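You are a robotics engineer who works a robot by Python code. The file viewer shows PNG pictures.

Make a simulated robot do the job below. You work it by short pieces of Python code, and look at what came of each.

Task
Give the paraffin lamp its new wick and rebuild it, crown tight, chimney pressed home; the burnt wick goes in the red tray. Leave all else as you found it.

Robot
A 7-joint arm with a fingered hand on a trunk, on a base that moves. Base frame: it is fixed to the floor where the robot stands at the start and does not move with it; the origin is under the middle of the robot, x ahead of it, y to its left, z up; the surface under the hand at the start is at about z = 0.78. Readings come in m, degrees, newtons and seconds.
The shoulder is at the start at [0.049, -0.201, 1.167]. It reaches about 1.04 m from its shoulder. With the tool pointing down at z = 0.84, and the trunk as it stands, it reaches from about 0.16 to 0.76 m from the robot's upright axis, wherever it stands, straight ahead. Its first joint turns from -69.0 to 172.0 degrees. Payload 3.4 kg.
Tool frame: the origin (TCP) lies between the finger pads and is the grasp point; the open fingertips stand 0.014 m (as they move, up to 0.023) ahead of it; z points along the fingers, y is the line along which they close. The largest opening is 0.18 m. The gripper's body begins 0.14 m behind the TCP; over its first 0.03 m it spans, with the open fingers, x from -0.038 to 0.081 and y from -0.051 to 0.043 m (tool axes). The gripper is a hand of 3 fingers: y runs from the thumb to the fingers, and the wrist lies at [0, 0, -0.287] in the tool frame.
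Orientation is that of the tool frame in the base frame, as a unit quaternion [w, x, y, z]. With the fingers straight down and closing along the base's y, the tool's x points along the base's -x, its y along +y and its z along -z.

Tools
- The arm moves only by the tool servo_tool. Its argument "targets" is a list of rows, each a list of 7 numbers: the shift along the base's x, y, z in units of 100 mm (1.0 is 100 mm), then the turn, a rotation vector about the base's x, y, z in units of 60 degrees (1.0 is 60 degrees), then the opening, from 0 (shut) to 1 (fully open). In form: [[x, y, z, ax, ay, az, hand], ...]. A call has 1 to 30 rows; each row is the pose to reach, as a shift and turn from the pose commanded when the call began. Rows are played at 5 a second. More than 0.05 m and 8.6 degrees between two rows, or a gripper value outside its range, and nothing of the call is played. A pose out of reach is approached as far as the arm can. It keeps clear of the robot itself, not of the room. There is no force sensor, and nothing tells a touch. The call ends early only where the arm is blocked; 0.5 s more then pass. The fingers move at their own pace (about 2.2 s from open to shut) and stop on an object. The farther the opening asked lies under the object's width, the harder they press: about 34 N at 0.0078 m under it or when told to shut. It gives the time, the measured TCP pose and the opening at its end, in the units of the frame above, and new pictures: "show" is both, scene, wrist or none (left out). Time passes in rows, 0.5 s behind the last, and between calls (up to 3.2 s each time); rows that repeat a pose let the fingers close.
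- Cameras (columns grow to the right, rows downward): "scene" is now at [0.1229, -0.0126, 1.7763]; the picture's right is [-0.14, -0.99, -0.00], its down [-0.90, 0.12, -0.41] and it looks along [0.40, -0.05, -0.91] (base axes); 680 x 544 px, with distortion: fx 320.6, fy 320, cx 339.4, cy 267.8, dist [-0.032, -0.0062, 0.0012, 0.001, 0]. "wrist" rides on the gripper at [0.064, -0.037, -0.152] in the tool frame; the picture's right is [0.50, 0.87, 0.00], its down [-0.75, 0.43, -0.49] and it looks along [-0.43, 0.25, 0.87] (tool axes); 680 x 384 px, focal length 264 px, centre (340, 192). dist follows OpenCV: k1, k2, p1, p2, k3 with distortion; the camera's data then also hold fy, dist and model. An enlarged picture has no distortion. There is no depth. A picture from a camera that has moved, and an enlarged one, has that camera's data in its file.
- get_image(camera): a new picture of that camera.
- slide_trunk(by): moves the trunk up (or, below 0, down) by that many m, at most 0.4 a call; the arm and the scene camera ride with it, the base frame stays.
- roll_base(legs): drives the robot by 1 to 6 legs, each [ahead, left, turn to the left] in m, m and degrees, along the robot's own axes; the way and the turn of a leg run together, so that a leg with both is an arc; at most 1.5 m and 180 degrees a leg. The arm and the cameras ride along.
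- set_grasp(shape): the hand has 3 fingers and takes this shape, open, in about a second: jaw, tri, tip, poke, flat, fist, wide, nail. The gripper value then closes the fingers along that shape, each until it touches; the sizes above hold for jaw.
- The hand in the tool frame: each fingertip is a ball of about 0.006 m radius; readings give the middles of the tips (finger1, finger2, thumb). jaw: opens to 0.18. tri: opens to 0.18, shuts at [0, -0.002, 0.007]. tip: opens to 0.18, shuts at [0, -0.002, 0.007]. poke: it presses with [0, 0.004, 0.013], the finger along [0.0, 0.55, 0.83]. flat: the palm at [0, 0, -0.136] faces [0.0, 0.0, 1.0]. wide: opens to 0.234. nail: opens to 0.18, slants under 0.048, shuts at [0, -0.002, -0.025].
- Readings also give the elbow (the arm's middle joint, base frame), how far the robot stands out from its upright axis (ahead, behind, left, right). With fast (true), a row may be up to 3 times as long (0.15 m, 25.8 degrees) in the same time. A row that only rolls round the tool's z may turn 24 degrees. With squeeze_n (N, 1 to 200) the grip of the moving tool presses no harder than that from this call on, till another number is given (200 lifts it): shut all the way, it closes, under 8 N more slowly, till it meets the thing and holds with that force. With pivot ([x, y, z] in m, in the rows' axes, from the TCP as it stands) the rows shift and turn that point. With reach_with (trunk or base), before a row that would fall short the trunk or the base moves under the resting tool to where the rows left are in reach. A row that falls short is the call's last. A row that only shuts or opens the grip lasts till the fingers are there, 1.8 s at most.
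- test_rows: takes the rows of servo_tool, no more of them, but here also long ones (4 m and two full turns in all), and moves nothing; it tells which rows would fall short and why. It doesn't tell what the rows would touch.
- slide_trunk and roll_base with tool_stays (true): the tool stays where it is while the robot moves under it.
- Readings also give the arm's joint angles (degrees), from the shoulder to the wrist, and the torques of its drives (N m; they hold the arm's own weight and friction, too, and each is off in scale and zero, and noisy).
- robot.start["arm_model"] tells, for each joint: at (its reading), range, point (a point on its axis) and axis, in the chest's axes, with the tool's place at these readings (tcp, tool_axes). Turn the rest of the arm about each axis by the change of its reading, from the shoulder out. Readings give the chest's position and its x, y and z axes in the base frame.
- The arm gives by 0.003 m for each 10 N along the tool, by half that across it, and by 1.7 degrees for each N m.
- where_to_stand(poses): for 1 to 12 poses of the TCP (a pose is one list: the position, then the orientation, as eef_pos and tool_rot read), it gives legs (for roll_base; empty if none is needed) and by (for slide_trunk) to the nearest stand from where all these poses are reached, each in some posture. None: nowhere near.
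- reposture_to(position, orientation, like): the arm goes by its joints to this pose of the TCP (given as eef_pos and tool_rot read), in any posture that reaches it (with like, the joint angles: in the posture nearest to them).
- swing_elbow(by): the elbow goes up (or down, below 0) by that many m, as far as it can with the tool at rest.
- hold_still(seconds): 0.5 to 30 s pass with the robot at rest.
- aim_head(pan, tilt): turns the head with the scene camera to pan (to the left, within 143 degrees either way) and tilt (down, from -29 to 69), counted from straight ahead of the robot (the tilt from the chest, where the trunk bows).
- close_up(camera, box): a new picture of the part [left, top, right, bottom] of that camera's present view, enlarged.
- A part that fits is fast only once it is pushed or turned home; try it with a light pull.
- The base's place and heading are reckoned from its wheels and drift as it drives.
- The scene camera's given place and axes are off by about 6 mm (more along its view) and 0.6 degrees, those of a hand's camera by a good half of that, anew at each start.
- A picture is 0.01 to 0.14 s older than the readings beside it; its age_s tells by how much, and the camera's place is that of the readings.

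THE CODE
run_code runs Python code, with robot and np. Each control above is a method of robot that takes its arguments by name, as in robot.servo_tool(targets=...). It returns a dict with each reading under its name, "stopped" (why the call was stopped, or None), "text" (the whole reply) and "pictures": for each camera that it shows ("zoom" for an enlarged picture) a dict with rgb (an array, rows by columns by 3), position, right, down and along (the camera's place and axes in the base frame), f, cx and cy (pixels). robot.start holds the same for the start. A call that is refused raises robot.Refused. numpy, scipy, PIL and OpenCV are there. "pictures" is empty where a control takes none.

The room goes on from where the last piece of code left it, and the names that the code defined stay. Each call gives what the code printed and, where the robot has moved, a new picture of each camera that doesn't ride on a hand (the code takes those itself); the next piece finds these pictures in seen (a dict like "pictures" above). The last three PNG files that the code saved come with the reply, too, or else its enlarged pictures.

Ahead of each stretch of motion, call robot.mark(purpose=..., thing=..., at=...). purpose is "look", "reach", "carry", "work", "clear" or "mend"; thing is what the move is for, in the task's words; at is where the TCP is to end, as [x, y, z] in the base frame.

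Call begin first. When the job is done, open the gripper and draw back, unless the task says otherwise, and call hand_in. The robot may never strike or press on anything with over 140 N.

Request:
begin()

```text
The code runs in /workdir/runs/start0.
time: 0.0
eef_pos: [0.4409, 0.0518, 1.0581]
tool_rot: [-0.001, 0.0, 1.0, 0.001]
gripper_width: 0.1797
shape: jaw
fingertips: [[0.0824, 0.0479, 0.007], [-0.0819, 0.0479, 0.0065], [0.0002, -0.0963, 0.0069]]
joint angles: [96.7, 15.8, -61.4, 117.4, 105.2, -114.9, 15.3]
joint torques: [22.43, -0.72, 10.69, -0.89, -0.73, 0.12, -0.04]
elbow: [0.4259, -0.2799, 1.1916]
trunk travel left (down, up): [-0.275, 0.267]
robot x, y, heading: [0.002, -0.0021, 0.2]
stands out: [0.533, 0.256, 0.239, 0.356]
chest position: [0.0326, -0.0034, 1.1674]
chest axes: [[0.9951, 0.0002, -0.0993], [0.0, 1.0, 0.0024], [0.0993, -0.0023, 0.9951]]
head pan, tilt: [-7.8, 65.7]
at 0 s; pictures: scene
```

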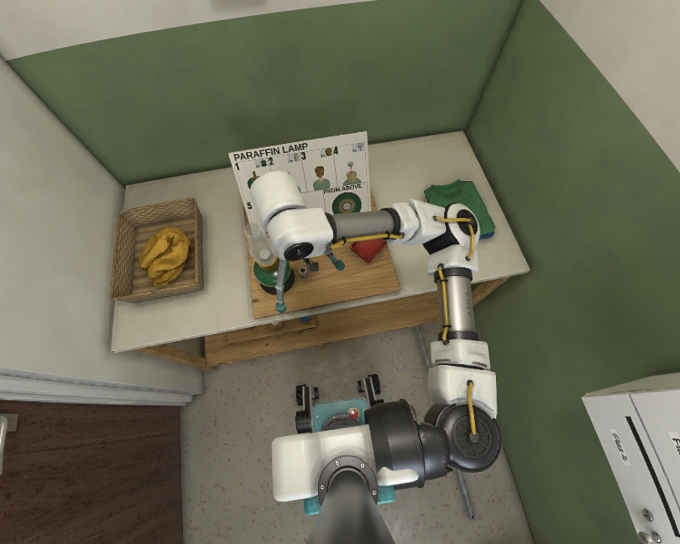

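```python
from PIL import Image
import json
print({k:(v if k not in('pictures','text') else None) for k,v in robot.start.items()})
def save(p,name,scale=1):
    im=Image.fromarray(p['rgb'].astype(np.uint8))
    if scale!=1: im=im.resize((int(im.width*scale),int(im.height*scale)),Image.LANCZOS)
    im.save(name)
r=robot.close_up(camera='scene',box=[220,120,400,264]); save(r['pictures']['zoom'],'a.png')
print({k:v for k,v in r['pictures']['zoom'].items() if k!='rgb'}, r['pictures']['zoom']['rgb'].shape)
r=robot.close_up(camera='scene',box=[230,200,410,344]); save(r['pictures']['zoom'],'b.png')
r=robot.get_image(camera='wrist'); save(r['pictures']['wrist'],'c.png',1.5)
print({k:v for k,v in r['pictures']['wrist'].items() if k!='rgb'})
```

```text
{'stopped': None, 'text': None, 'time': 0.0, 'eef_pos': [0.4409, 0.0518, 1.0581], 'tool_rot': [-0.001, 0.0, 1.0, 0.001], 'gripper_width': 0.1797, 'shape': 'jaw', 'fingertips': [[0.0824, 0.0479, 0.007], [-0.0819, 0.0479, 0.0065], [0.0002, -0.0963, 0.0069]], 'joint angles': [96.7, 15.8, -61.4, 117.4, 105.2, -114.9, 15.3], 'joint torques': [22.43, -0.72, 10.69, -0.89, -0.73, 0.12, -0.04], 'elbow': [0.4259, -0.2799, 1.1916], 'trunk travel left (down, up)': [-0.275, 0.267], 'robot x, y, heading': [0.002, -0.0021, 0.2], 'stands out': [0.533, 0.256, 0.239, 0.356], 'chest position': [0.0326, -0.0034, 1.1674], 'chest axes': [[0.9951, 0.0002, -0.0993], [0.0, 1.0, 0.0024], [0.0993, -0.0023, 0.9951]], 'head pan, tilt': [-7.8, 65.7], 'pictures': None, 'arm_model': {'at': [96.66, 15.83, -61.38, 117.45, 105.21, -114.92, 15.29], 'range': [[-66.0, 170.0], [-23.0, 147.0], [-147.0, 147.0], [2.0, 144.0], [-164.0, 164.0], [-115.0, 115.0], [-172.0, 172.0]], 'point': [[0.0157, -0.1233, 0.0006], [0.0157, -0.1982, 0.0008], [0.126, -0.2297, 0.0141], [0.389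, -0.276, 0.0614], [0.3871, -0.1717, 0.1167], [0.3832, 0.0574, 0.218], [0.3888, 0.0572, 0.1633]], 'axis': [[-0.0002, -1.0, 0.0023], [0.1195, -0.0024, -0.9928], [0.9551, -0.2728, 0.1156], [-0.2348, -0.4588, 0.8569], [-0.2799, 0.8762, 0.3924], [0.9599, 0.2629, 0.0976], [0.1019, -0.0027, -0.9948]], 'slides': [False, False, False, False, False, False, False], 'tcp': [0.4125, 0.0566, -0.0677], 'tool_axes': [[-0.9948, 0.0008, -0.1019], [0.0011, 1.0, -0.0026], [0.1019, -0.0027, -0.9948]]}}
{'position': array([ 0.1229, -0.0126,  1.7763]), 'right': array([-0.1355, -0.9908, -0.0018]), 'down': array([-0.9047,  0.1245, -0.4074]), 'along': array([ 0.4039, -0.0535, -0.9133]), 'f': 1193.4, 'cx': 452.0, 'cy': 559.5, 'age_s': 0.126} (545, 680, 3)
{'position': array([0.3772, 0.0146, 1.2116]), 'right': array([-4.981e-01,  8.671e-01,  7.000e-04]), 'down': array([0.7546, 0.433 , 0.4931]), 'along': array([ 0.4273,  0.2461, -0.87  ]), 'f': 264.3, 'cx': 340.0, 'cy': 192.0, 'age_s': 0.121}
at 0 s; pictures: a.png, b.png, c.png
```

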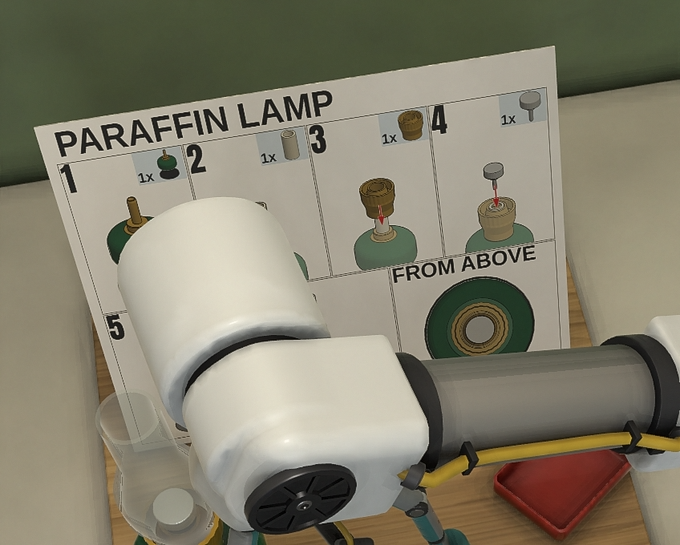

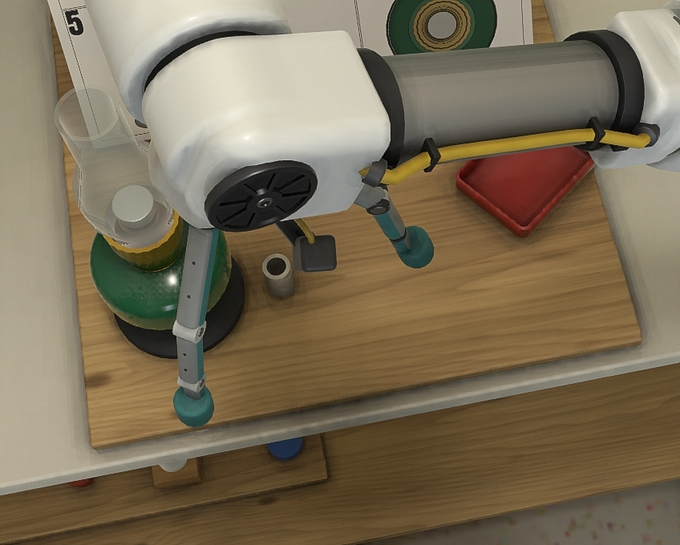

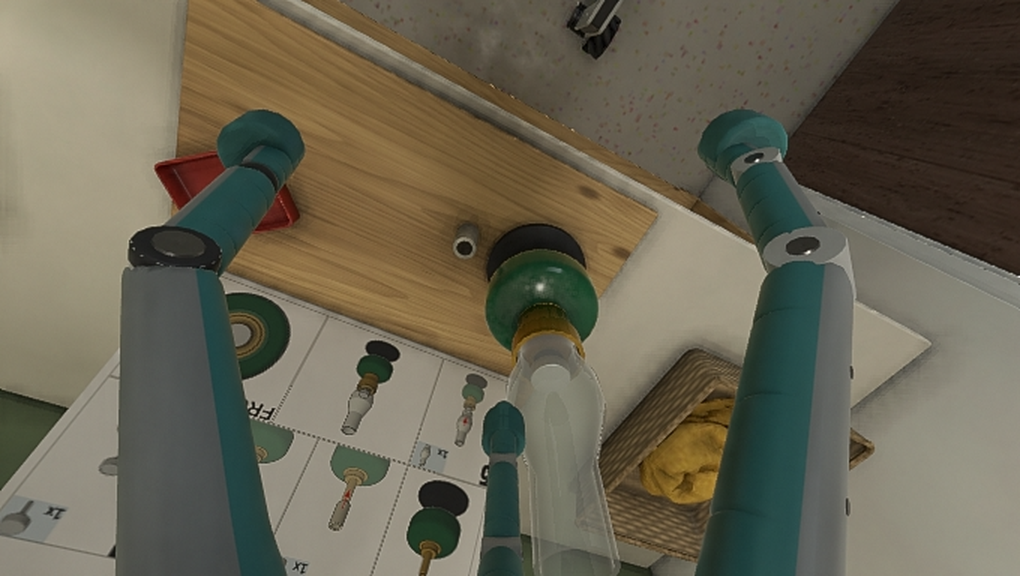

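```python
P={}
def zoom(cam,box,name,rot=0,scale=1.5):
    r=robot.close_up(camera=cam,box=box); p=r['pictures']['zoom']; P[name]=p
    im=Image.fromarray(p['rgb'].astype(np.uint8))
    if scale!=1: im=im.resize((int(im.width*scale),int(im.height*scale)),Image.LANCZOS)
    if rot: im=im.rotate(rot,expand=True)
    im.save(name+'.png'); return p
zoom('wrist',[130,200,370,384],'card1',rot=180)
zoom('wrist',[280,130,440,384],'lamp1',rot=180)
zoom('scene',[290,135,375,203],'card2')
```

```text
at 0 s; pictures: card1.png, lamp1.png, card2.png
```

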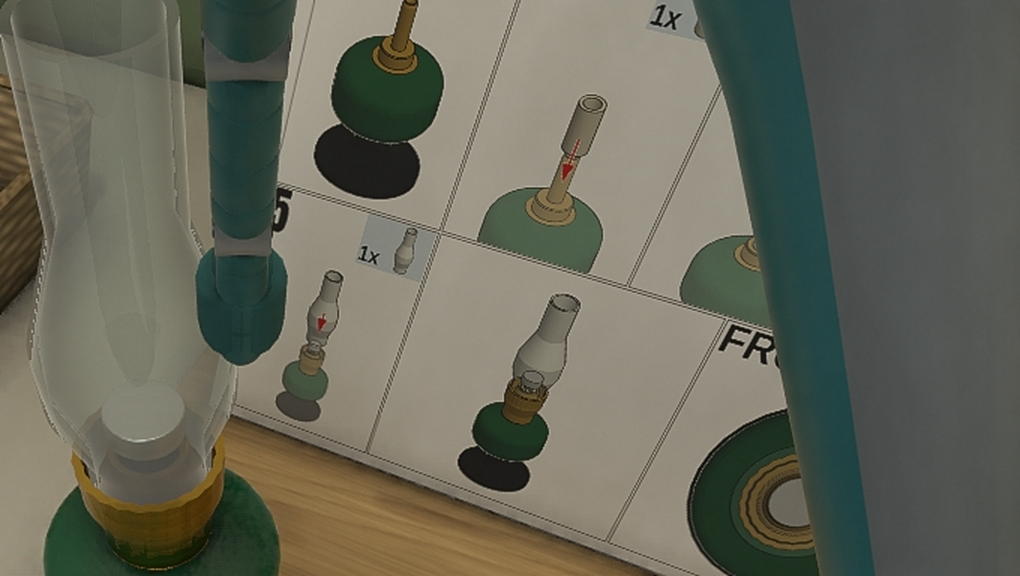

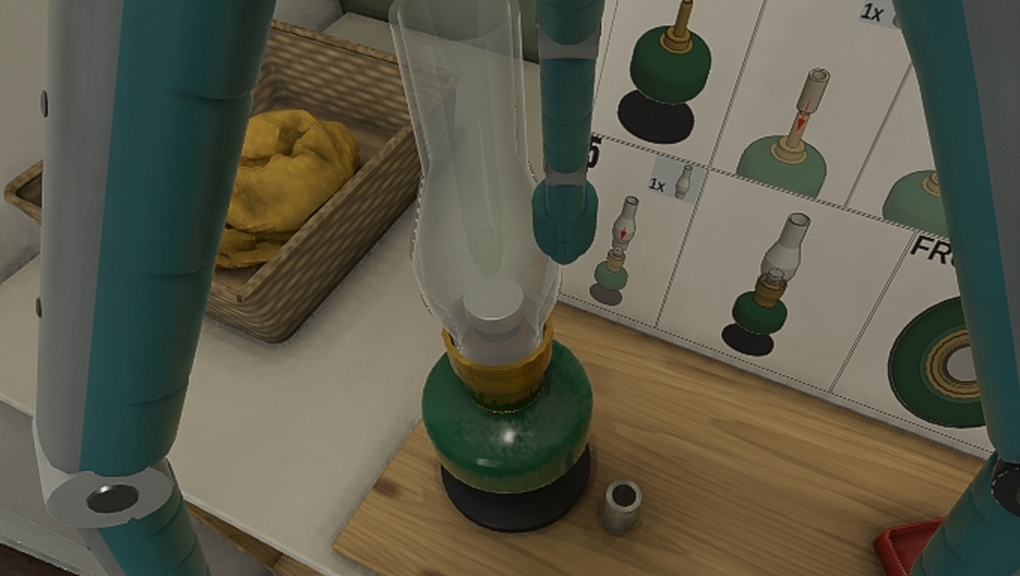

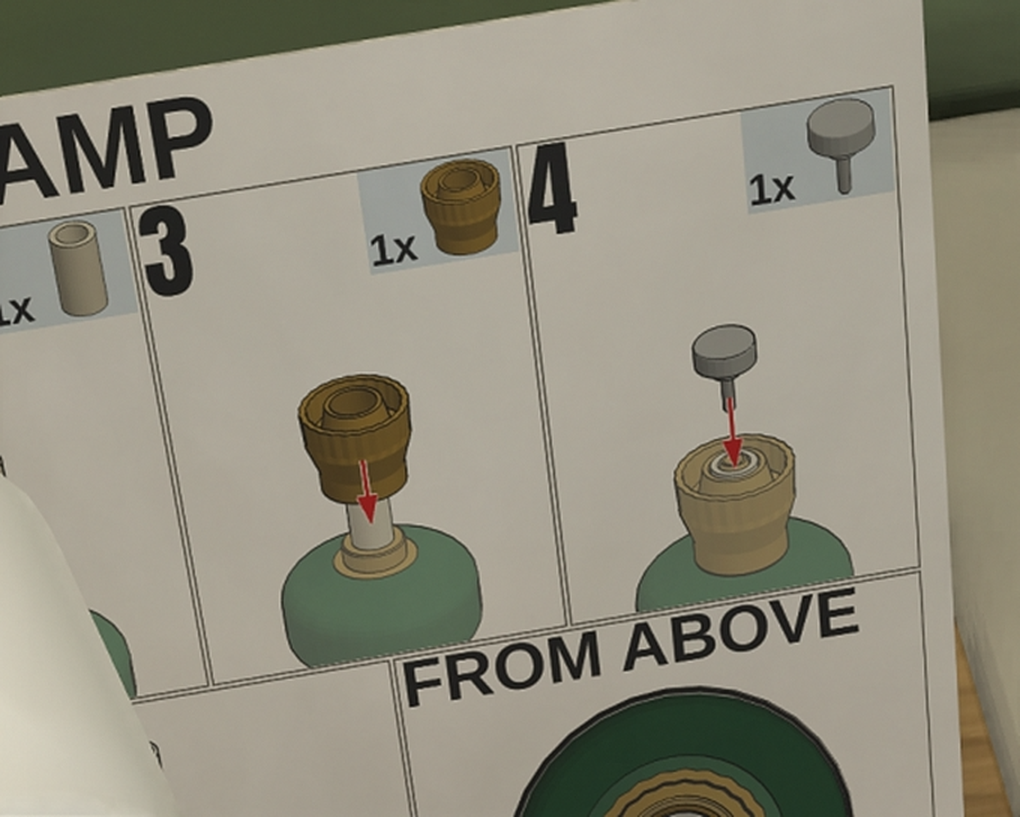

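```python
zoom('scene',[225,213,338,303],'s_lamp')
zoom('wrist',[300,135,420,255],'w_lamp')
zoom('wrist',[310,230,440,384],'w_chim')
for k in ['s_lamp','w_lamp','w_chim']:
    print(k,{a:b for a,b in P[k].items() if a!='rgb'},P[k]['rgb'].shape)
```

```text
s_lamp {'position': array([ 0.1229, -0.0126,  1.7763]), 'right': array([-0.1355, -0.9908, -0.0018]), 'down': array([-0.9047,  0.1245, -0.4074]), 'along': array([ 0.4039, -0.0535, -0.9133]), 'f': 1916.3, 'cx': 688.1, 'cy': 332.0, 'age_s': 0.126} (545, 680, 3)
w_lamp {'position': array([0.3772, 0.0146, 1.2116]), 'right': array([-4.981e-01,  8.671e-01,  7.000e-04]), 'down': array([0.7546, 0.433 , 0.4931]), 'along': array([ 0.4273,  0.2461, -0.87  ]), 'f': 845.7, 'cx': 276.0, 'cy': 182.4, 'age_s': 0.121} (384, 680, 3)
w_chim {'position': array([0.3772, 0.0146, 1.2116]), 'right': array([-4.981e-01,  8.671e-01,  7.000e-04]), 'down': array([0.7546, 0.433 , 0.4931]), 'along': array([ 0.4273,  0.2461, -0.87  ]), 'f': 659.0, 'cx': 252.7, 'cy': -94.8, 'age_s': 0.121} (384, 680, 3)
at 0 s; pictures: s_lamp.png, w_lamp.png, w_chim.png
```

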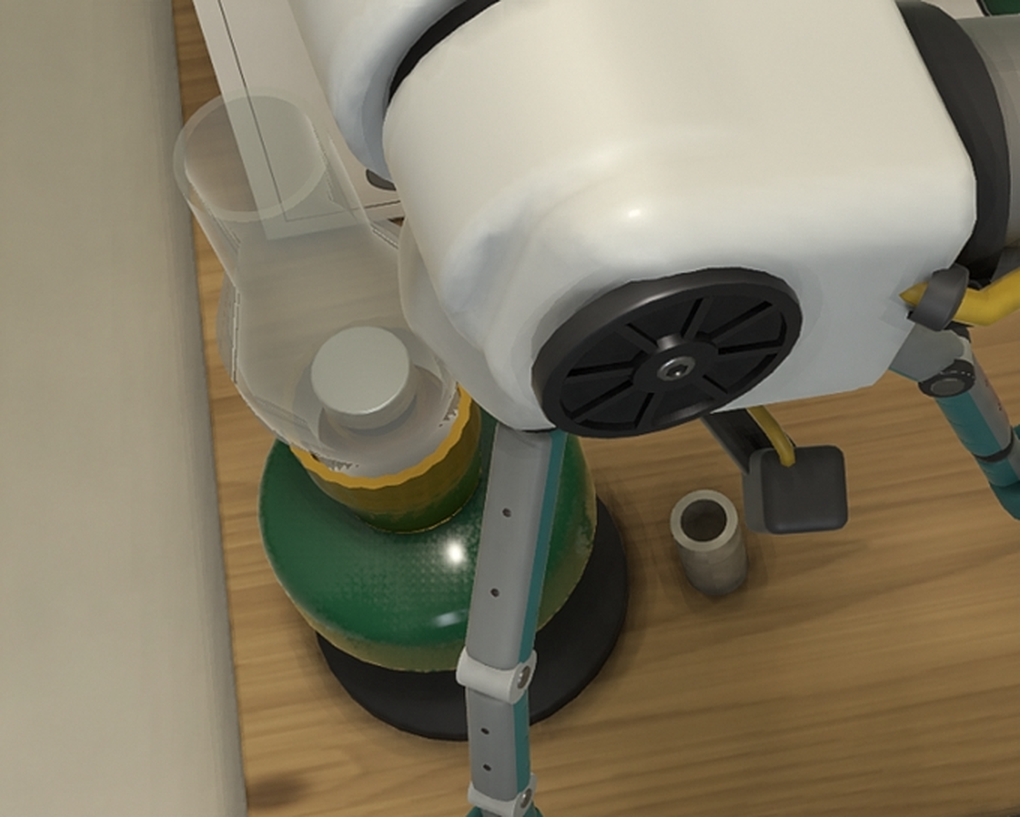

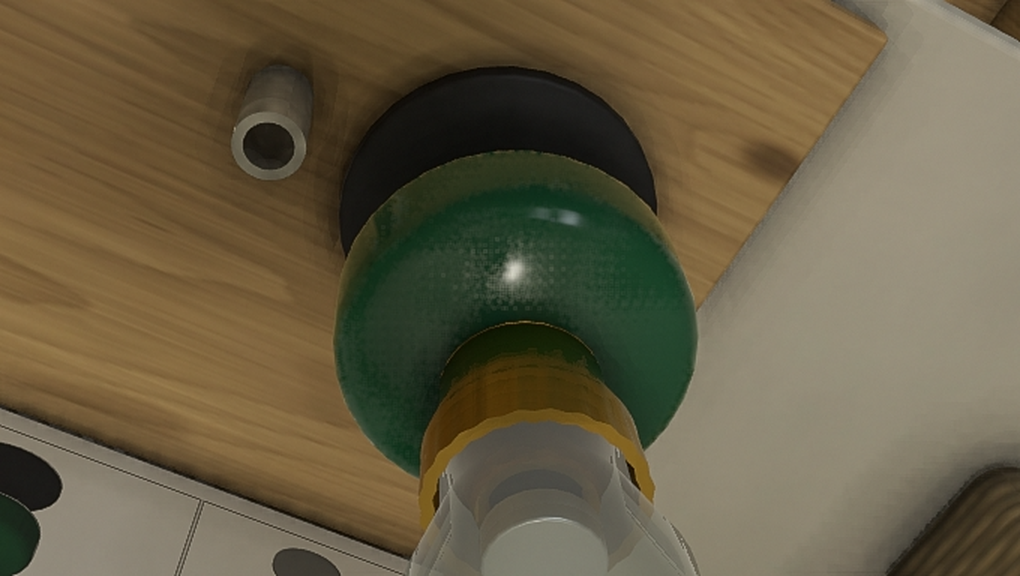

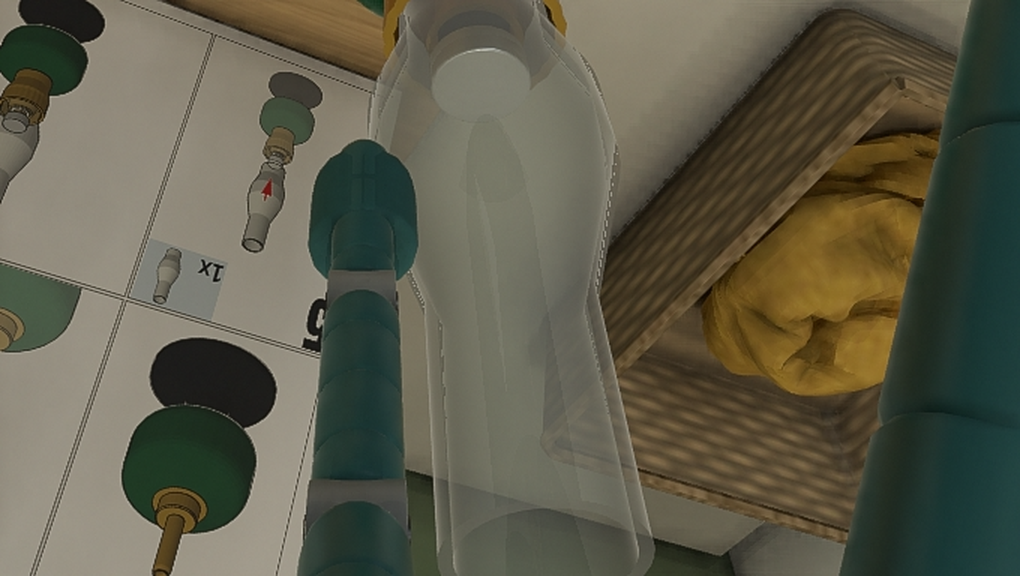

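```python
def ray(p,u,v,s=1.5):
    u=(u+0.5)/s-0.5; v=(v+0.5)/s-0.5
    d=np.array(p['along'])+np.array(p['right'])*(u-p['cx'])/p['f']+np.array(p['down'])*(v-p['cy'])/p['f']
    return np.array(p['position'],float), d/np.linalg.norm(d)
def tri(*rays):
    A=np.zeros((3,3));b=np.zeros(3)
    for o,d in rays:
        M=np.eye(3)-np.outer(d,d);A+=M;b+=M@o
    x=np.linalg.solve(A,b)
    return x,[round(float(np.linalg.norm(np.cross(x-o,d))),4) for o,d in rays]
def onz(r,z):
    o,d=r; return o+d*(z-o[2])/d[2]
def proj(p,X,s=1.5):
    X=np.atleast_2d(X)-np.array(p['position'])
    zc=X@np.array(p['along'])
    u=p['cx']+p['f']*(X@np.array(p['right']))/zc; v=p['cy']+p['f']*(X@np.array(p['down']))/zc
    return np.stack([(u+.5)*s-.5,(v+.5)*s-.5],1)
np.set_printoptions(precision=4,suppress=True,linewidth=160)
print('spreader',tri(ray(P['s_lamp'],361,371),ray(P['w_chim'],481,86)))
print('wick',tri(ray(P['s_lamp'],704,520),ray(P['w_lamp'],268,146)))
print('chim',tri(ray(P['s_lamp'],254,156),ray(P['w_chim'],547,552)))
zoom('scene',[240,250,353,340],'s_board')
zoom('scene',[325,220,438,310],'s_tray')
zoom('wrist',[80,60,240,200],'w_tray')
```

```text
spreader (array([0.536 , 0.1384, 0.9959]), [0.0017, 0.0017])
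wick (array([0.476 , 0.0393, 0.9908]), [0.0006, 0.0006])
chim (array([0.5399, 0.1417, 1.1157]), [0.0024, 0.0024])
at 0 s; pictures: s_board.png, s_tray.png, w_tray.png
```

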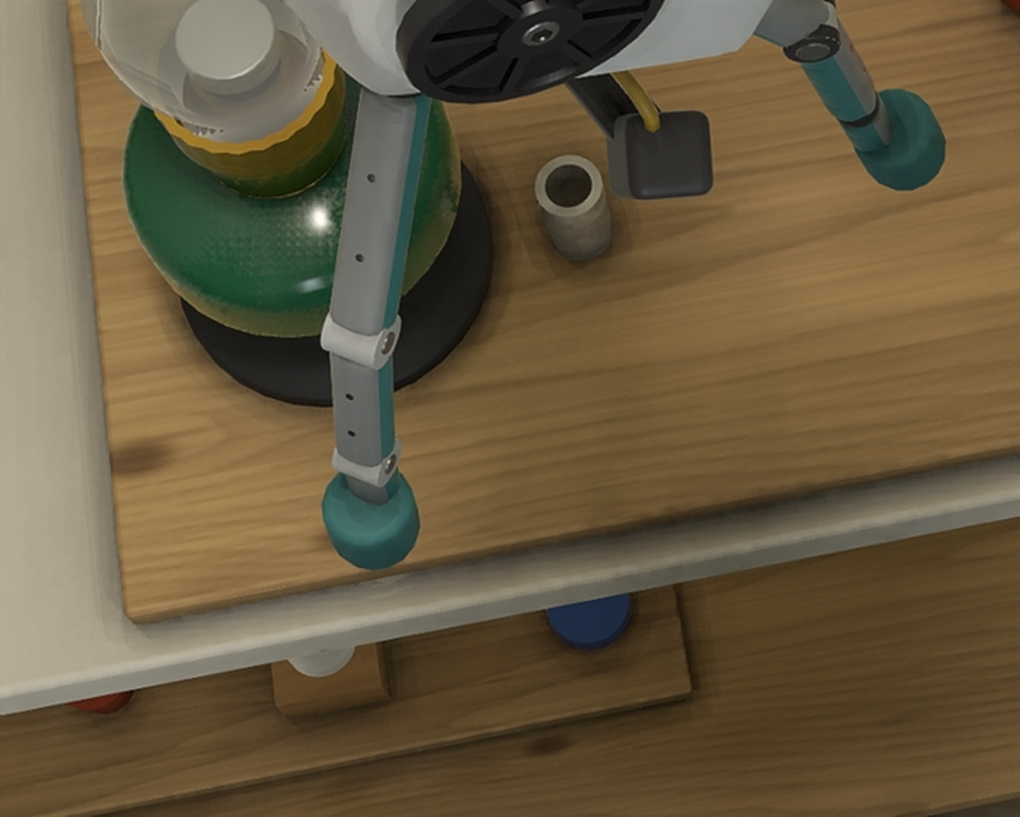

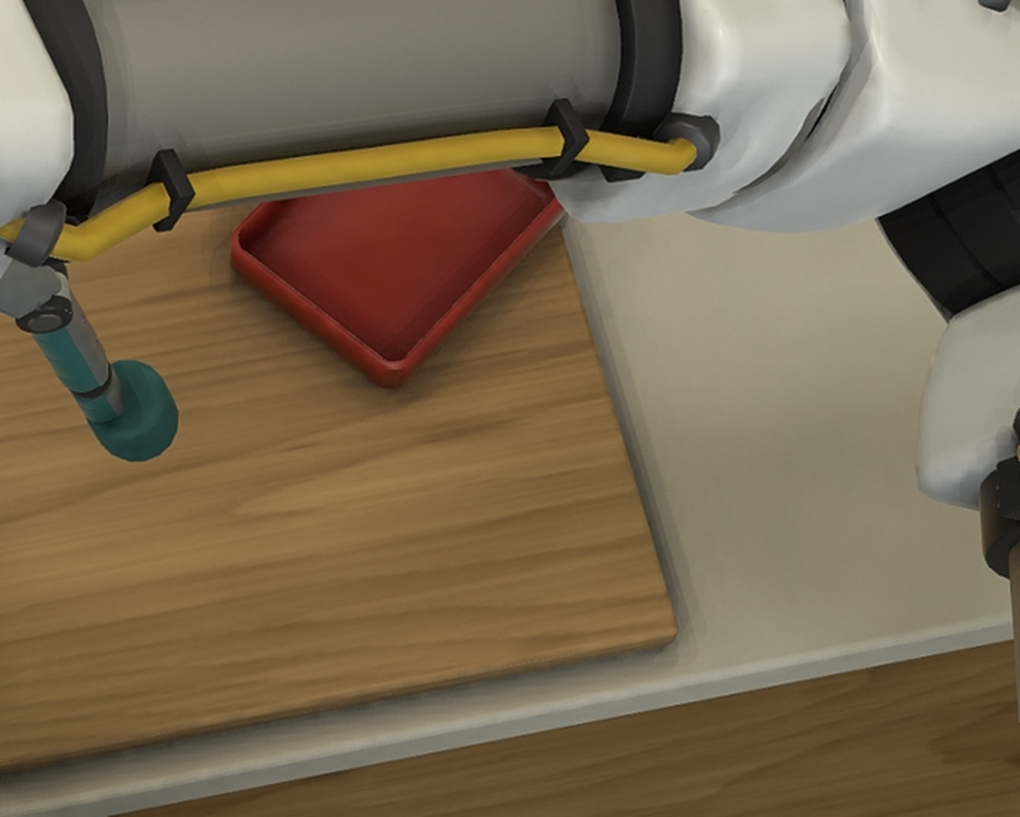

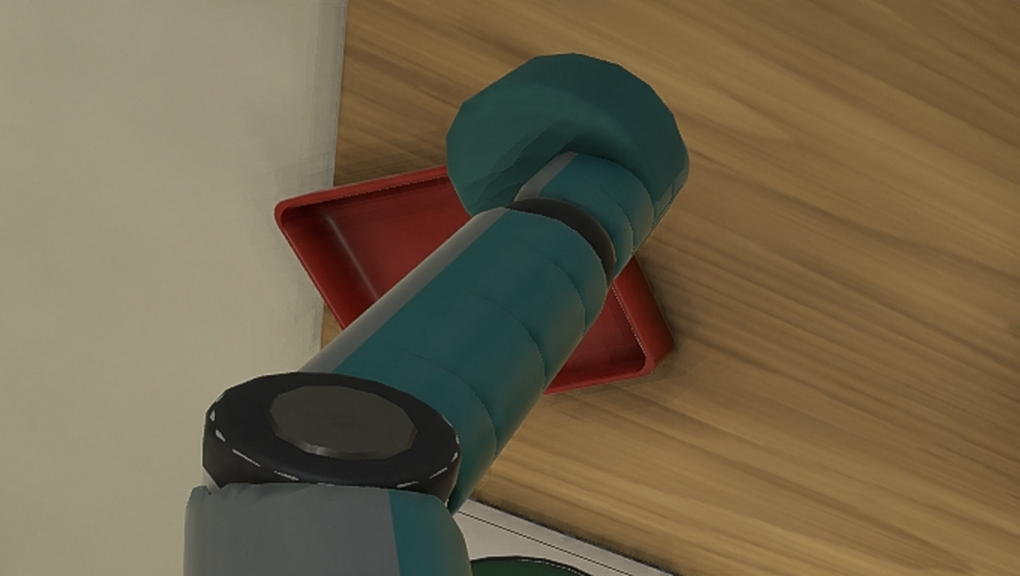

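```python
print('corner',tri(ray(P['s_board'],128,616),ray(P['w_lamp'],887,41)))
print('knot',tri(ray(P['s_board'],135,458),ray(P['w_lamp'],772,158)))
print('tray',tri(ray(P['s_tray'],232,240),ray(P['w_tray'],652,371)))
for z in [0.78,0.79,0.80]:
    print(z,'corner',onz(ray(P['s_board'],128,616),z),onz(ray(P['w_lamp'],887,41),z))
    print(z,'knot',onz(ray(P['s_board'],135,458),z),onz(ray(P['w_lamp'],772,158),z))
    print(z,'corner2',onz(ray(P['s_tray'],676,633),z))
for z in [0.82,0.83,0.84]:
    print(z,'wick',onz(ray(P['s_lamp'],704,520),z),onz(ray(P['w_lamp'],268,146),z), np.linalg.norm(onz(ray(P['w_lamp'],231,146),z)-onz(ray(P['w_lamp'],306,146),z)),np.linalg.norm(onz(ray(P['s_lamp'],670,520),z)-onz(ray(P['s_lamp'],738,520),z)))
for z in [0.96,0.98,1.0]:
    print(z,'spr',onz(ray(P['s_lamp'],361,371),z),onz(ray(P['w_chim'],481,86),z), np.linalg.norm(onz(ray(P['w_chim'],432,86),z)-onz(ray(P['w_chim'],530,86),z)),np.linalg.norm(onz(ray(P['s_lamp'],312,371),z)-onz(ray(P['s_lamp'],410,371),z)))
print(robot.start['text'])
```

```text
corner (array([0.4184, 0.2165, 0.8129]), [0.002, 0.002])
knot (array([0.4721, 0.2105, 0.8149]), [0.0005, 0.0005])
tray (array([ 0.6393, -0.121 ,  0.7834]), [0.0005, 0.0005])
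0.78 corner [0.4267 0.223  0.78  ] [0.4236 0.2347 0.78  ]
0.78 knot [0.4853 0.2188 0.78  ] [0.48   0.2274 0.78  ]
0.78 corner2 [ 0.4575 -0.2585  0.78  ]
0.79 corner [0.4236 0.2206 0.79  ] [0.4225 0.2296 0.79  ]
0.79 knot [0.4816 0.2165 0.79  ] [0.4776 0.2225 0.79  ]
0.79 corner2 [ 0.4541 -0.256   0.79  ]
0.8 corner [0.4206 0.2182 0.8   ] [0.4214 0.2245 0.8   ]
0.8 knot [0.478  0.2142 0.8   ] [0.4752 0.2176 0.8   ]
0.8 corner2 [ 0.4507 -0.2535  0.8   ]
0.82 wick [0.5535 0.0507 0.82  ] [0.5512 0.0582 0.82  ] 0.025169151918858906 0.024698907575264398
0.83 wick [0.549 0.05  0.83 ] [0.5468 0.0571 0.83  ] 0.024526425873944234 0.024440631850332198
0.84 wick [0.5445 0.0494 0.84  ] [0.5423 0.056  0.84  ] 0.023883699829029582 0.024182356125400026
0.96 spr [0.5568 0.1447 0.96  ] [0.5602 0.1594 0.96  ] 0.03298733135575961 0.03111638002895972
0.98 spr [0.5461 0.1408 0.98  ] [0.5457 0.1479 0.98  ] 0.030365126955460793 0.03035400394102734
1.0 spr [0.5355 0.137  1.    ] [0.5311 0.1364 1.    ] 0.0277429225551619 0.02959162785309495
time: 0.0
eef_pos: [0.4409, 0.0518, 1.0581]
tool_rot: [-0.001, 0.0, 1.0, 0.001]
gripper_width: 0.1797
shape: jaw
fingertips: [[0.0824, 0.0479, 0.007], [-0.0819, 0.0479, 0.0065], [0.0002, -0.0963, 0.0069]]
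joint angles: [96.7, 15.8, -61.4, 117.4, 105.2, -114.9, 15.3]
joint torques: [22.43, -0.72, 10.69, -0.89, -0.73, 0.12, -0.04]
elbow: [0.4259, -0.2799, 1.1916]
trunk travel left (down, up): [-0.275, 0.267]
robot x, y, heading: [0.002, -0.0021, 0.2]
stands out: [0.533, 0.256, 0.239, 0.356]
chest position: [0.0326, -0.0034, 1.1674]
chest axes: [[0.9951, 0.0002, -0.0993], [0.0, 1.0, 0.0024], [0.0993, -0.0023, 0.9951]]
head pan, tilt: [-7.8, 65.7]
at 0 s; pictures: none, as the robot has not moved
```

```python
from scipy.spatial.transform import Rotation as Rot
from scipy.optimize import least_squares
R0=np.array([[-1,0,0],[0,1,0],[0,0,-1.]])
def Rz(a): return Rot.from_euler('z',a,degrees=True).as_matrix()
def quat(R):
    q=Rot.from_matrix(R).as_quat(); return [float(q[3]),float(q[0]),float(q[1]),float(q[2])]
def q2R(q): return Rot.from_quat([q[1],q[2],q[3],q[0]]).as_matrix()
poses=[[0.54,0.142,1.2]+quat(R0),[0.54,0.142,0.95]+quat(R0),[0.55,0.05,0.82]+quat(R0),[0.64,-0.18,0.82]+quat(R0),[0.48,-0.18,0.94]+quat(R0),[0.48,-0.05,0.82]+quat(R0)]
r=robot.where_to_stand(poses=poses); print(r['text'])
AM=robot.start['arm_model']
def fk(q,cp,cA):
    T=np.eye(4); pts=[]
    for i in range(7):
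        a=np.array(AM['axis'][i]);a/=np.linalg.norm(a);p=np.array(AM['point'][i])
        pts.append((T@np.append(p,1))[:3])
        R=Rot.from_rotvec(a*np.radians(q[i]-AM['at'][i])).as_matrix()
        M=np.eye(4);M[:3,:3]=R;M[:3,3]=p-R@p
        T=T@M
    p=(T@np.append(AM['tcp'],1))[:3];R=T[:3,:3]@np.array(AM['tool_axes']).T
    C=np.array(cA).T
    return cp+C@p,C@R,[cp+C@x for x in pts]
cp0=np.array(robot.start['chest position']);cA0=robot.start['chest axes']
print(fk(robot.start['joint angles'],cp0,cA0))
rng=np.array(AM['range'])
def ik(p,R,cp,cA,q0):
    def f(q):
        a,b,_=fk(q,cp,cA)
        m=(q-rng.mean(1))/(rng[:,1]-rng[:,0])*2
        return np.concatenate([(a-p)*1000,Rot.from_matrix(b@R.T).as_rotvec()*300,0.5*m**4])
    s=least_squares(f,np.clip(q0,rng[:,0]+.5,rng[:,1]-.5),bounds=(rng[:,0],rng[:,1]))
    return s.x,np.linalg.norm(s.fun[:6])
for dz in [0,0.1,0.15,0.2,0.25]:
    print('dz',dz)
    for ps in poses:
        q,e=ik(np.array(ps[:3]),R0,cp0+[0,0,dz],np.eye(3) if dz>0.05 else cA0,robot.start['joint angles'])
        print(ps[:3],q.round(0),round(e,1),fk(q,cp0+[0,0,dz],np.eye(3) if dz>0.05 else cA0)[2][3])
```

```text
legs: [[0.075, 0.075, 0.0]]
by: 0.0
(array([0.4365, 0.0537, 1.0594]), array([[-1.    ,  0.0013,  0.0029],
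       [ 0.0013,  1.    , -0.0002],
       [-0.0029, -0.0001, -1.    ]]), [array([ 0.0483, -0.1267,  1.1661]), array([ 0.0483, -0.2016,  1.1662]), array([ 0.1594, -0.233 ,  1.1684]), array([ 0.4258, -0.2793,  1.1895]), array([ 0.4294, -0.1751,  1.2449]), array([0.4356, 0.0538, 1.3466]), array([0.4358, 0.0537, 1.2916])])
dz 0
[0.54, 0.142, 1.2] [ 134.   -1.  -93.   69.  128. -100.  -17.] 0.0 [ 0.3493 -0.1609  1.4045]
[0.54, 0.142, 0.95] [112.   5. -98.  94. 106. -83.  -4.] 0.0 [ 0.4198 -0.2045  1.2714]
[0.55, 0.05, 0.82] [  98.   18. -101.  104.   89.  -79.   -5.] 0.0 [ 0.4241 -0.29    1.1736]
[0.64, -0.18, 0.82] [ 95.  39. -99.  96.  89. -81. -33.] 0.0 [ 0.3662 -0.4208  1.1611]
[0.48, -0.18, 0.94] [ 115.   54. -102.  129.  102.  -86.  -16.] 0.0 [ 0.2879 -0.4939  1.2449]
[0.48, -0.05, 0.82] [  97.   35. -102.  125.   85.  -80.   -0.] 0.0 [ 0.3801 -0.399   1.1707]
dz 0.1
[0.54, 0.142, 1.2] [121.   3. -94.  83. 121. -91. -11.] 0.0 [ 0.3809 -0.1888  1.4638]
[0.54, 0.142, 0.95] [  95.    5. -100.   95.   94.  -80.   -1.] 0.0 [ 0.4334 -0.2059  1.2958]
[0.55, 0.05, 0.82] [  78.   17. -100.   99.   77.  -78.   -6.] 0.0 [ 0.4165 -0.2841  1.1864]
[0.64, -0.18, 0.82] [ 76.  37. -94.  91.  79. -78. -34.] 0.0 [ 0.3639 -0.4097  1.1894]
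[0.48, -0.18, 0.94] [  92.   55. -100.  130.   86.  -83.  -14.] 0.0 [ 0.2972 -0.4967  1.2736]
[0.48, -0.05, 0.82] [  76.   35. -101.  120.   70.  -80.   -2.] 0.0 [ 0.3715 -0.394   1.1812]
dz 0.15
[0.54, 0.142, 1.2] [116.   4. -96.  88. 116. -88.  -8.] 0.0 [ 0.3955 -0.1964  1.487 ]
[0.54, 0.142, 0.95] [  88.    5. -100.   94.   88.  -80.   -1.] 0.0 [ 0.4341 -0.2049  1.3027]
[0.55, 0.05, 0.82] [ 71.  16. -99.  94.  71. -78.  -8.] 0.0 [ 0.4054 -0.2777  1.1926]
[0.64, -0.18, 0.82] [ 70.  35. -92.  87.  74. -76. -36.] 0.0 [ 0.3596 -0.3988  1.2031]
[0.48, -0.18, 0.94] [ 83.  54. -98. 128.  78. -82. -15.] 0.0 [ 0.2973 -0.4948  1.2849]
[0.48, -0.05, 0.82] [ 68.  34. -99. 115.  64. -79.  -4.] 0.0 [ 0.3602 -0.3884  1.188 ]
dz 0.2
[0.54, 0.142, 1.2] [111.   5. -97.  91. 112. -85.  -6.] 0.0 [ 0.4086 -0.2014  1.507 ]
[0.54, 0.142, 0.95] [  82.    5. -100.   91.   82.  -79.   -2.] 0.0 [ 0.4297 -0.2024  1.3081]
[0.55, 0.05, 0.82] [ 64.  15. -97.  89.  65. -77. -11.] 0.0 [ 0.3897 -0.2679  1.2004]
[0.64, -0.18, 0.82] [ 63.  33. -89.  81.  70. -74. -39.] 0.0 [ 0.3536 -0.3836  1.2172]
[0.48, -0.18, 0.94] [ 74.  53. -96. 126.  71. -80. -15.] 0.0 [ 0.2944 -0.4904  1.2967]
[0.48, -0.05, 0.82] [ 60.  32. -97. 110.  58. -78.  -7.] 0.0 [ 0.3448 -0.38    1.1969]
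dz 0.25
[0.54, 0.142, 1.2] [106.   5. -98.  94. 106. -83.  -4.] 0.0 [ 0.4198 -0.2043  1.5235]
[0.54, 0.142, 0.95] [  75.    4. -100.   88.   75.  -79.   -4.] 0.0 [ 0.4199 -0.1978  1.3134]
[0.55, 0.05, 0.82] [ 57.  12. -94.  82.  59. -76. -15.] 0.0 [ 0.37   -0.2534  1.211 ]
[0.64, -0.18, 0.82] [ 57.  29. -85.  74.  65. -72. -42.] 0.0 [ 0.3459 -0.3626  1.2323]
[0.48, -0.18, 0.94] [ 66.  52. -94. 122.  65. -79. -17.] 0.0 [ 0.2889 -0.4835  1.3097]
[0.48, -0.05, 0.82] [ 53.  30. -94. 104.  53. -77. -11.] 0.0 [ 0.3262 -0.3681  1.208 ]
at 0 s; pictures: scene
```

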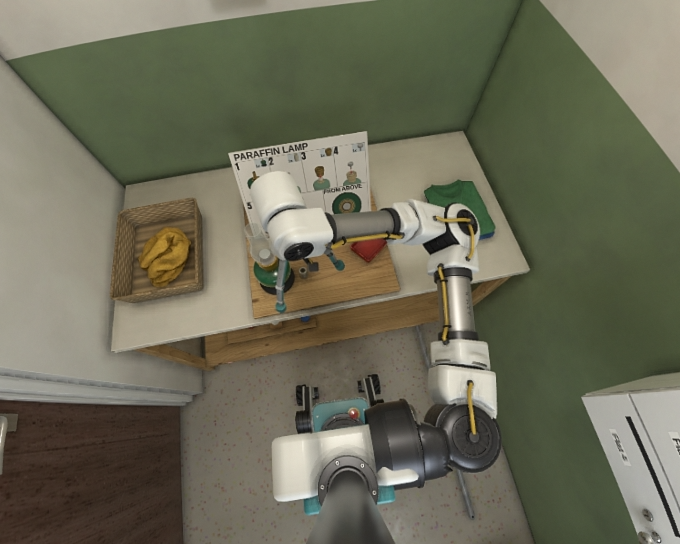

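```python
p0=np.array(robot.start['eef_pos'])
def rowsfrom(ps):
    return [list((np.array(p[:3])-p0)*10)+[0,0,(p[3] if len(p)>3 else 0)/60,1.0] for p in ps]
for ps in [[[0.44,0.05,1.16],[0.54,0.142,1.16],[0.54,0.142,1.09],[0.54,0.142,1.2],[0.5,-0.2,1.2],[0.5,-0.2,0.93]],
           [[0.44,0.05,1.16],[0.54,0.142,1.16],[0.54,0.142,0.95],[0.54,0.142,0.95,150],[0.54,0.142,0.95,0],[0.54,0.142,0.95,-150]],
           [[0.55,0.05,0.82],[0.64,-0.18,0.82],[0.48,-0.05,0.82]]]:
    print(robot.test_rows(targets=rowsfrom(ps))['text']);print()
for i,ps in enumerate(poses):
    print(i,robot.where_to_stand(poses=[ps])['text'].replace('\n',' '))
```

```text
every row is in reach
fingertips at the last pose, as now bent (base frame): [[0.415, -0.151, 0.924], [0.581, -0.151, 0.924], [0.498, -0.295, 0.924]]

every row is in reach
fingertips at the last pose, as now bent (base frame): [[0.634, 0.143, 0.944], [0.49, 0.06, 0.944], [0.49, 0.226, 0.944]]

every row is in reach
fingertips at the last pose, as now bent (base frame): [[0.395, -0.001, 0.814], [0.561, -0.001, 0.814], [0.478, -0.145, 0.814]]

0 legs: [[0.075, 0.075, 0.0]] by: 0.0
1 legs: [] by: 0.0
2 legs: [] by: 0.0
3 legs: [] by: 0.0
4 legs: [] by: 0.0
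5 legs: [] by: 0.0
at 0 s; pictures: scene
```

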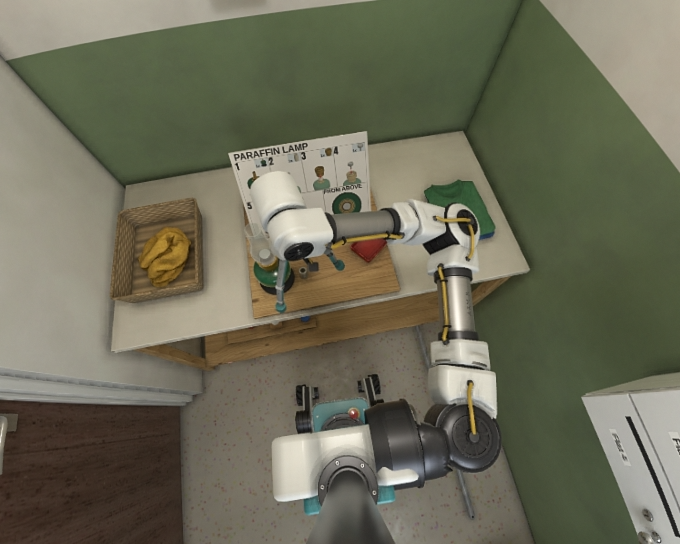

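```python
LOG=[]
ST={'last':robot.start}
def note(r,show=True):
    ST['last']=r; LOG.append({k:v for k,v in r.items() if k!='pictures'})
    if show:
        print('t',r['time'],'stop',r['stopped'],'p',r['eef_pos'],'q',r['tool_rot'],'w',r['gripper_width'])
        print(' tips',r['fingertips'],'\n J',r['joint angles'],'tq',r['joint torques'],'base',r['robot x, y, heading'],'chest',r['chest position'])
    return r
for k in P:
    P[k]['eef']=np.array(robot.start['eef_pos']);P[k]['R']=q2R(robot.start['tool_rot'])
def zoom(cam,box,name,rot=0,scale=1.5):
    r=robot.close_up(camera=cam,box=[int(round(b)) for b in box]); p=r['pictures']['zoom']; P[name]=p
    p['eef']=np.array(ST['last']['eef_pos']);p['R']=q2R(ST['last']['tool_rot'])
    im=Image.fromarray(p['rgb'].astype(np.uint8))
    if scale!=1: im=im.resize((int(im.width*scale),int(im.height*scale)),Image.LANCZOS)
    if rot: im=im.rotate(rot,expand=True)
    im.save(name+'.png'); return p
def shot(cam,name,scale=1.5):
    r=robot.get_image(camera=cam); p=r['pictures'][cam]; P[name]=p
    p['eef']=np.array(ST['last']['eef_pos']);p['R']=q2R(ST['last']['tool_rot'])
    save(p,name+'.png',scale); return p
shot('wrist','w0')
robot.mark(purpose='reach',thing='chimney',at=[0.54,0.142,1.09])
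r=note(robot.slide_trunk(by=0.10)); print(r['text'])
shot('wrist','w1')
```

```text
t 2.0 stop None p [0.4403, 0.0507, 1.1571] q [0.002, 0.001, 1.0, 0.001] w 0.1797
 tips [[0.0824, 0.0479, 0.007], [-0.0819, 0.0479, 0.0065], [0.0002, -0.0963, 0.0069]] 
 J [93.3, 16.0, -63.0, 114.2, 103.5, -114.2, 11.5] tq [23.58, -0.29, 11.02, -1.46, -0.6, 0.08, -0.05] base [0.0019, -0.0021, 0.2] chest [0.0125, -0.0021, 1.267]
time: 2.0
eef_pos: [0.4403, 0.0507, 1.1571]
tool_rot: [0.002, 0.001, 1.0, 0.001]
gripper_width: 0.1797
shape: jaw
fingertips: [[0.0824, 0.0479, 0.007], [-0.0819, 0.0479, 0.0065], [0.0002, -0.0963, 0.0069]]
joint angles: [93.3, 16.0, -63.0, 114.2, 103.5, -114.2, 11.5]
joint torques: [23.58, -0.29, 11.02, -1.46, -0.6, 0.08, -0.05]
elbow: [0.4036, -0.2817, 1.2938]
trunk travel left (down, up): [-0.375, 0.167]
robot x, y, heading: [0.0019, -0.0021, 0.2]
stands out: [0.533, 0.256, 0.239, 0.355]
chest position: [0.0125, -0.0021, 1.267]
chest axes: [[0.9996, 0.0001, -0.0277], [0.0, 1.0, 0.0023], [0.0277, -0.0023, 0.9996]]
head pan, tilt: [-7.8, 65.7]
at 2 s; pictures: scene, w0.png, w1.png
```

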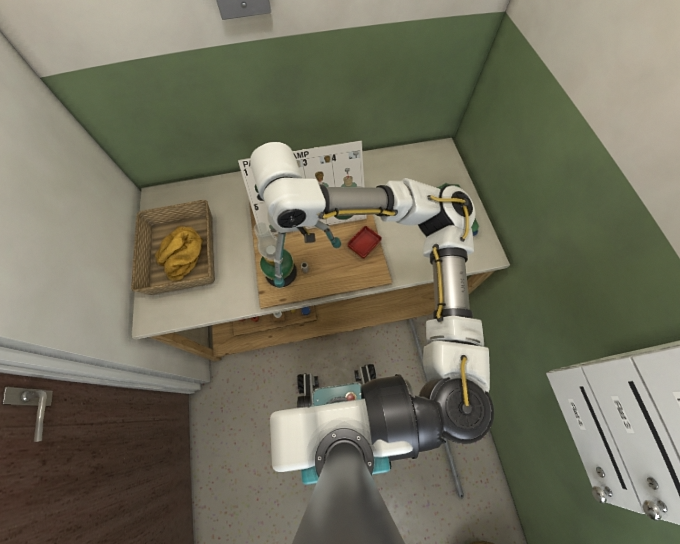

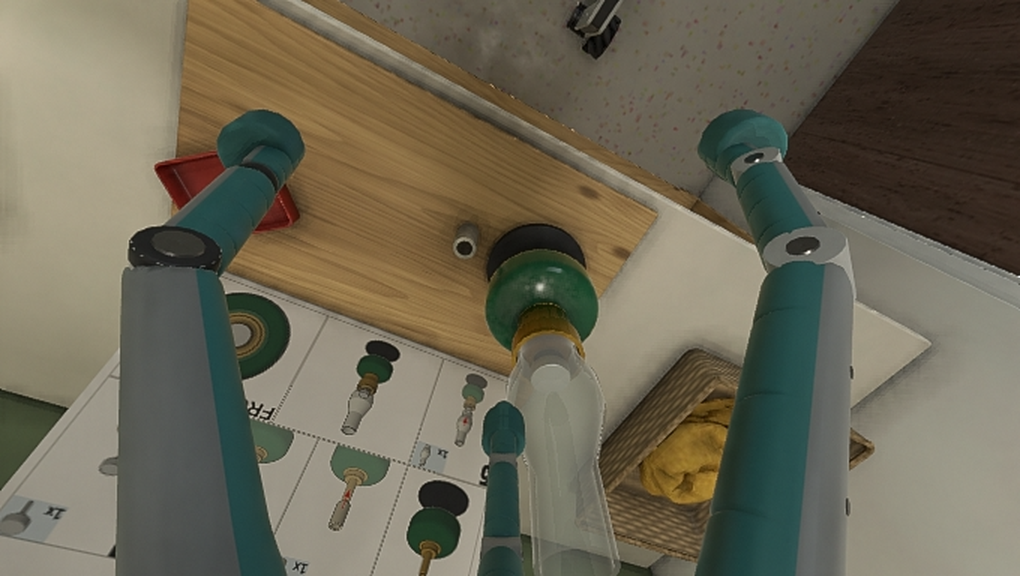

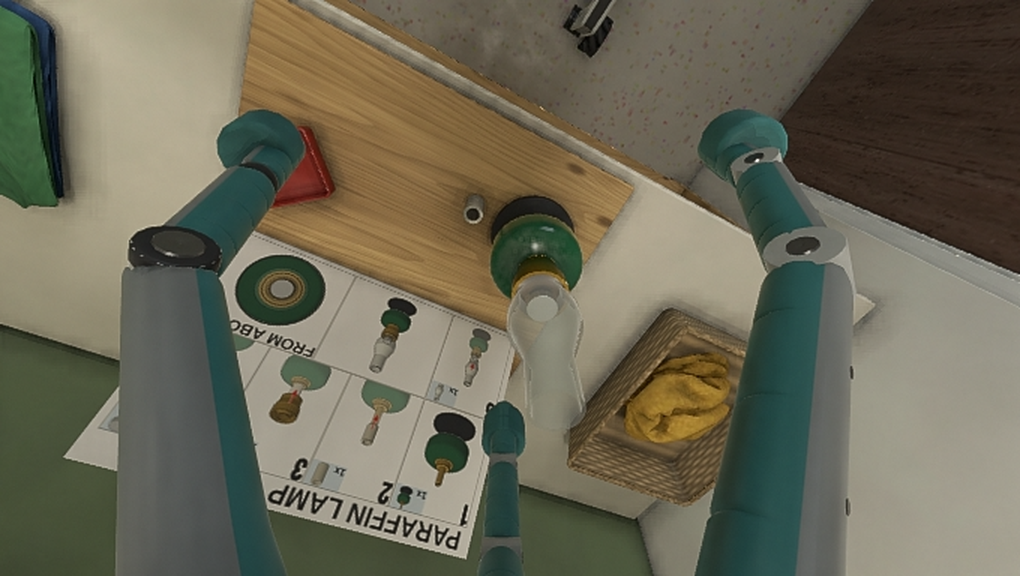

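```python
zoom('wrist',[300,115,420,215],'w1_lamp')
zoom('wrist',[310,180,420,295],'w1_chim')
zoom('scene',[240,200,400,320],'s1')
print(P['w1']['position'],P['w1_lamp']['f'],P['s1']['position'])
```

```text
[0.3759 0.0142 1.3097] 1014.9 [ 0.0591 -0.0128  1.8751]
at 2 s; pictures: w1_lamp.png, w1_chim.png, s1.png
```

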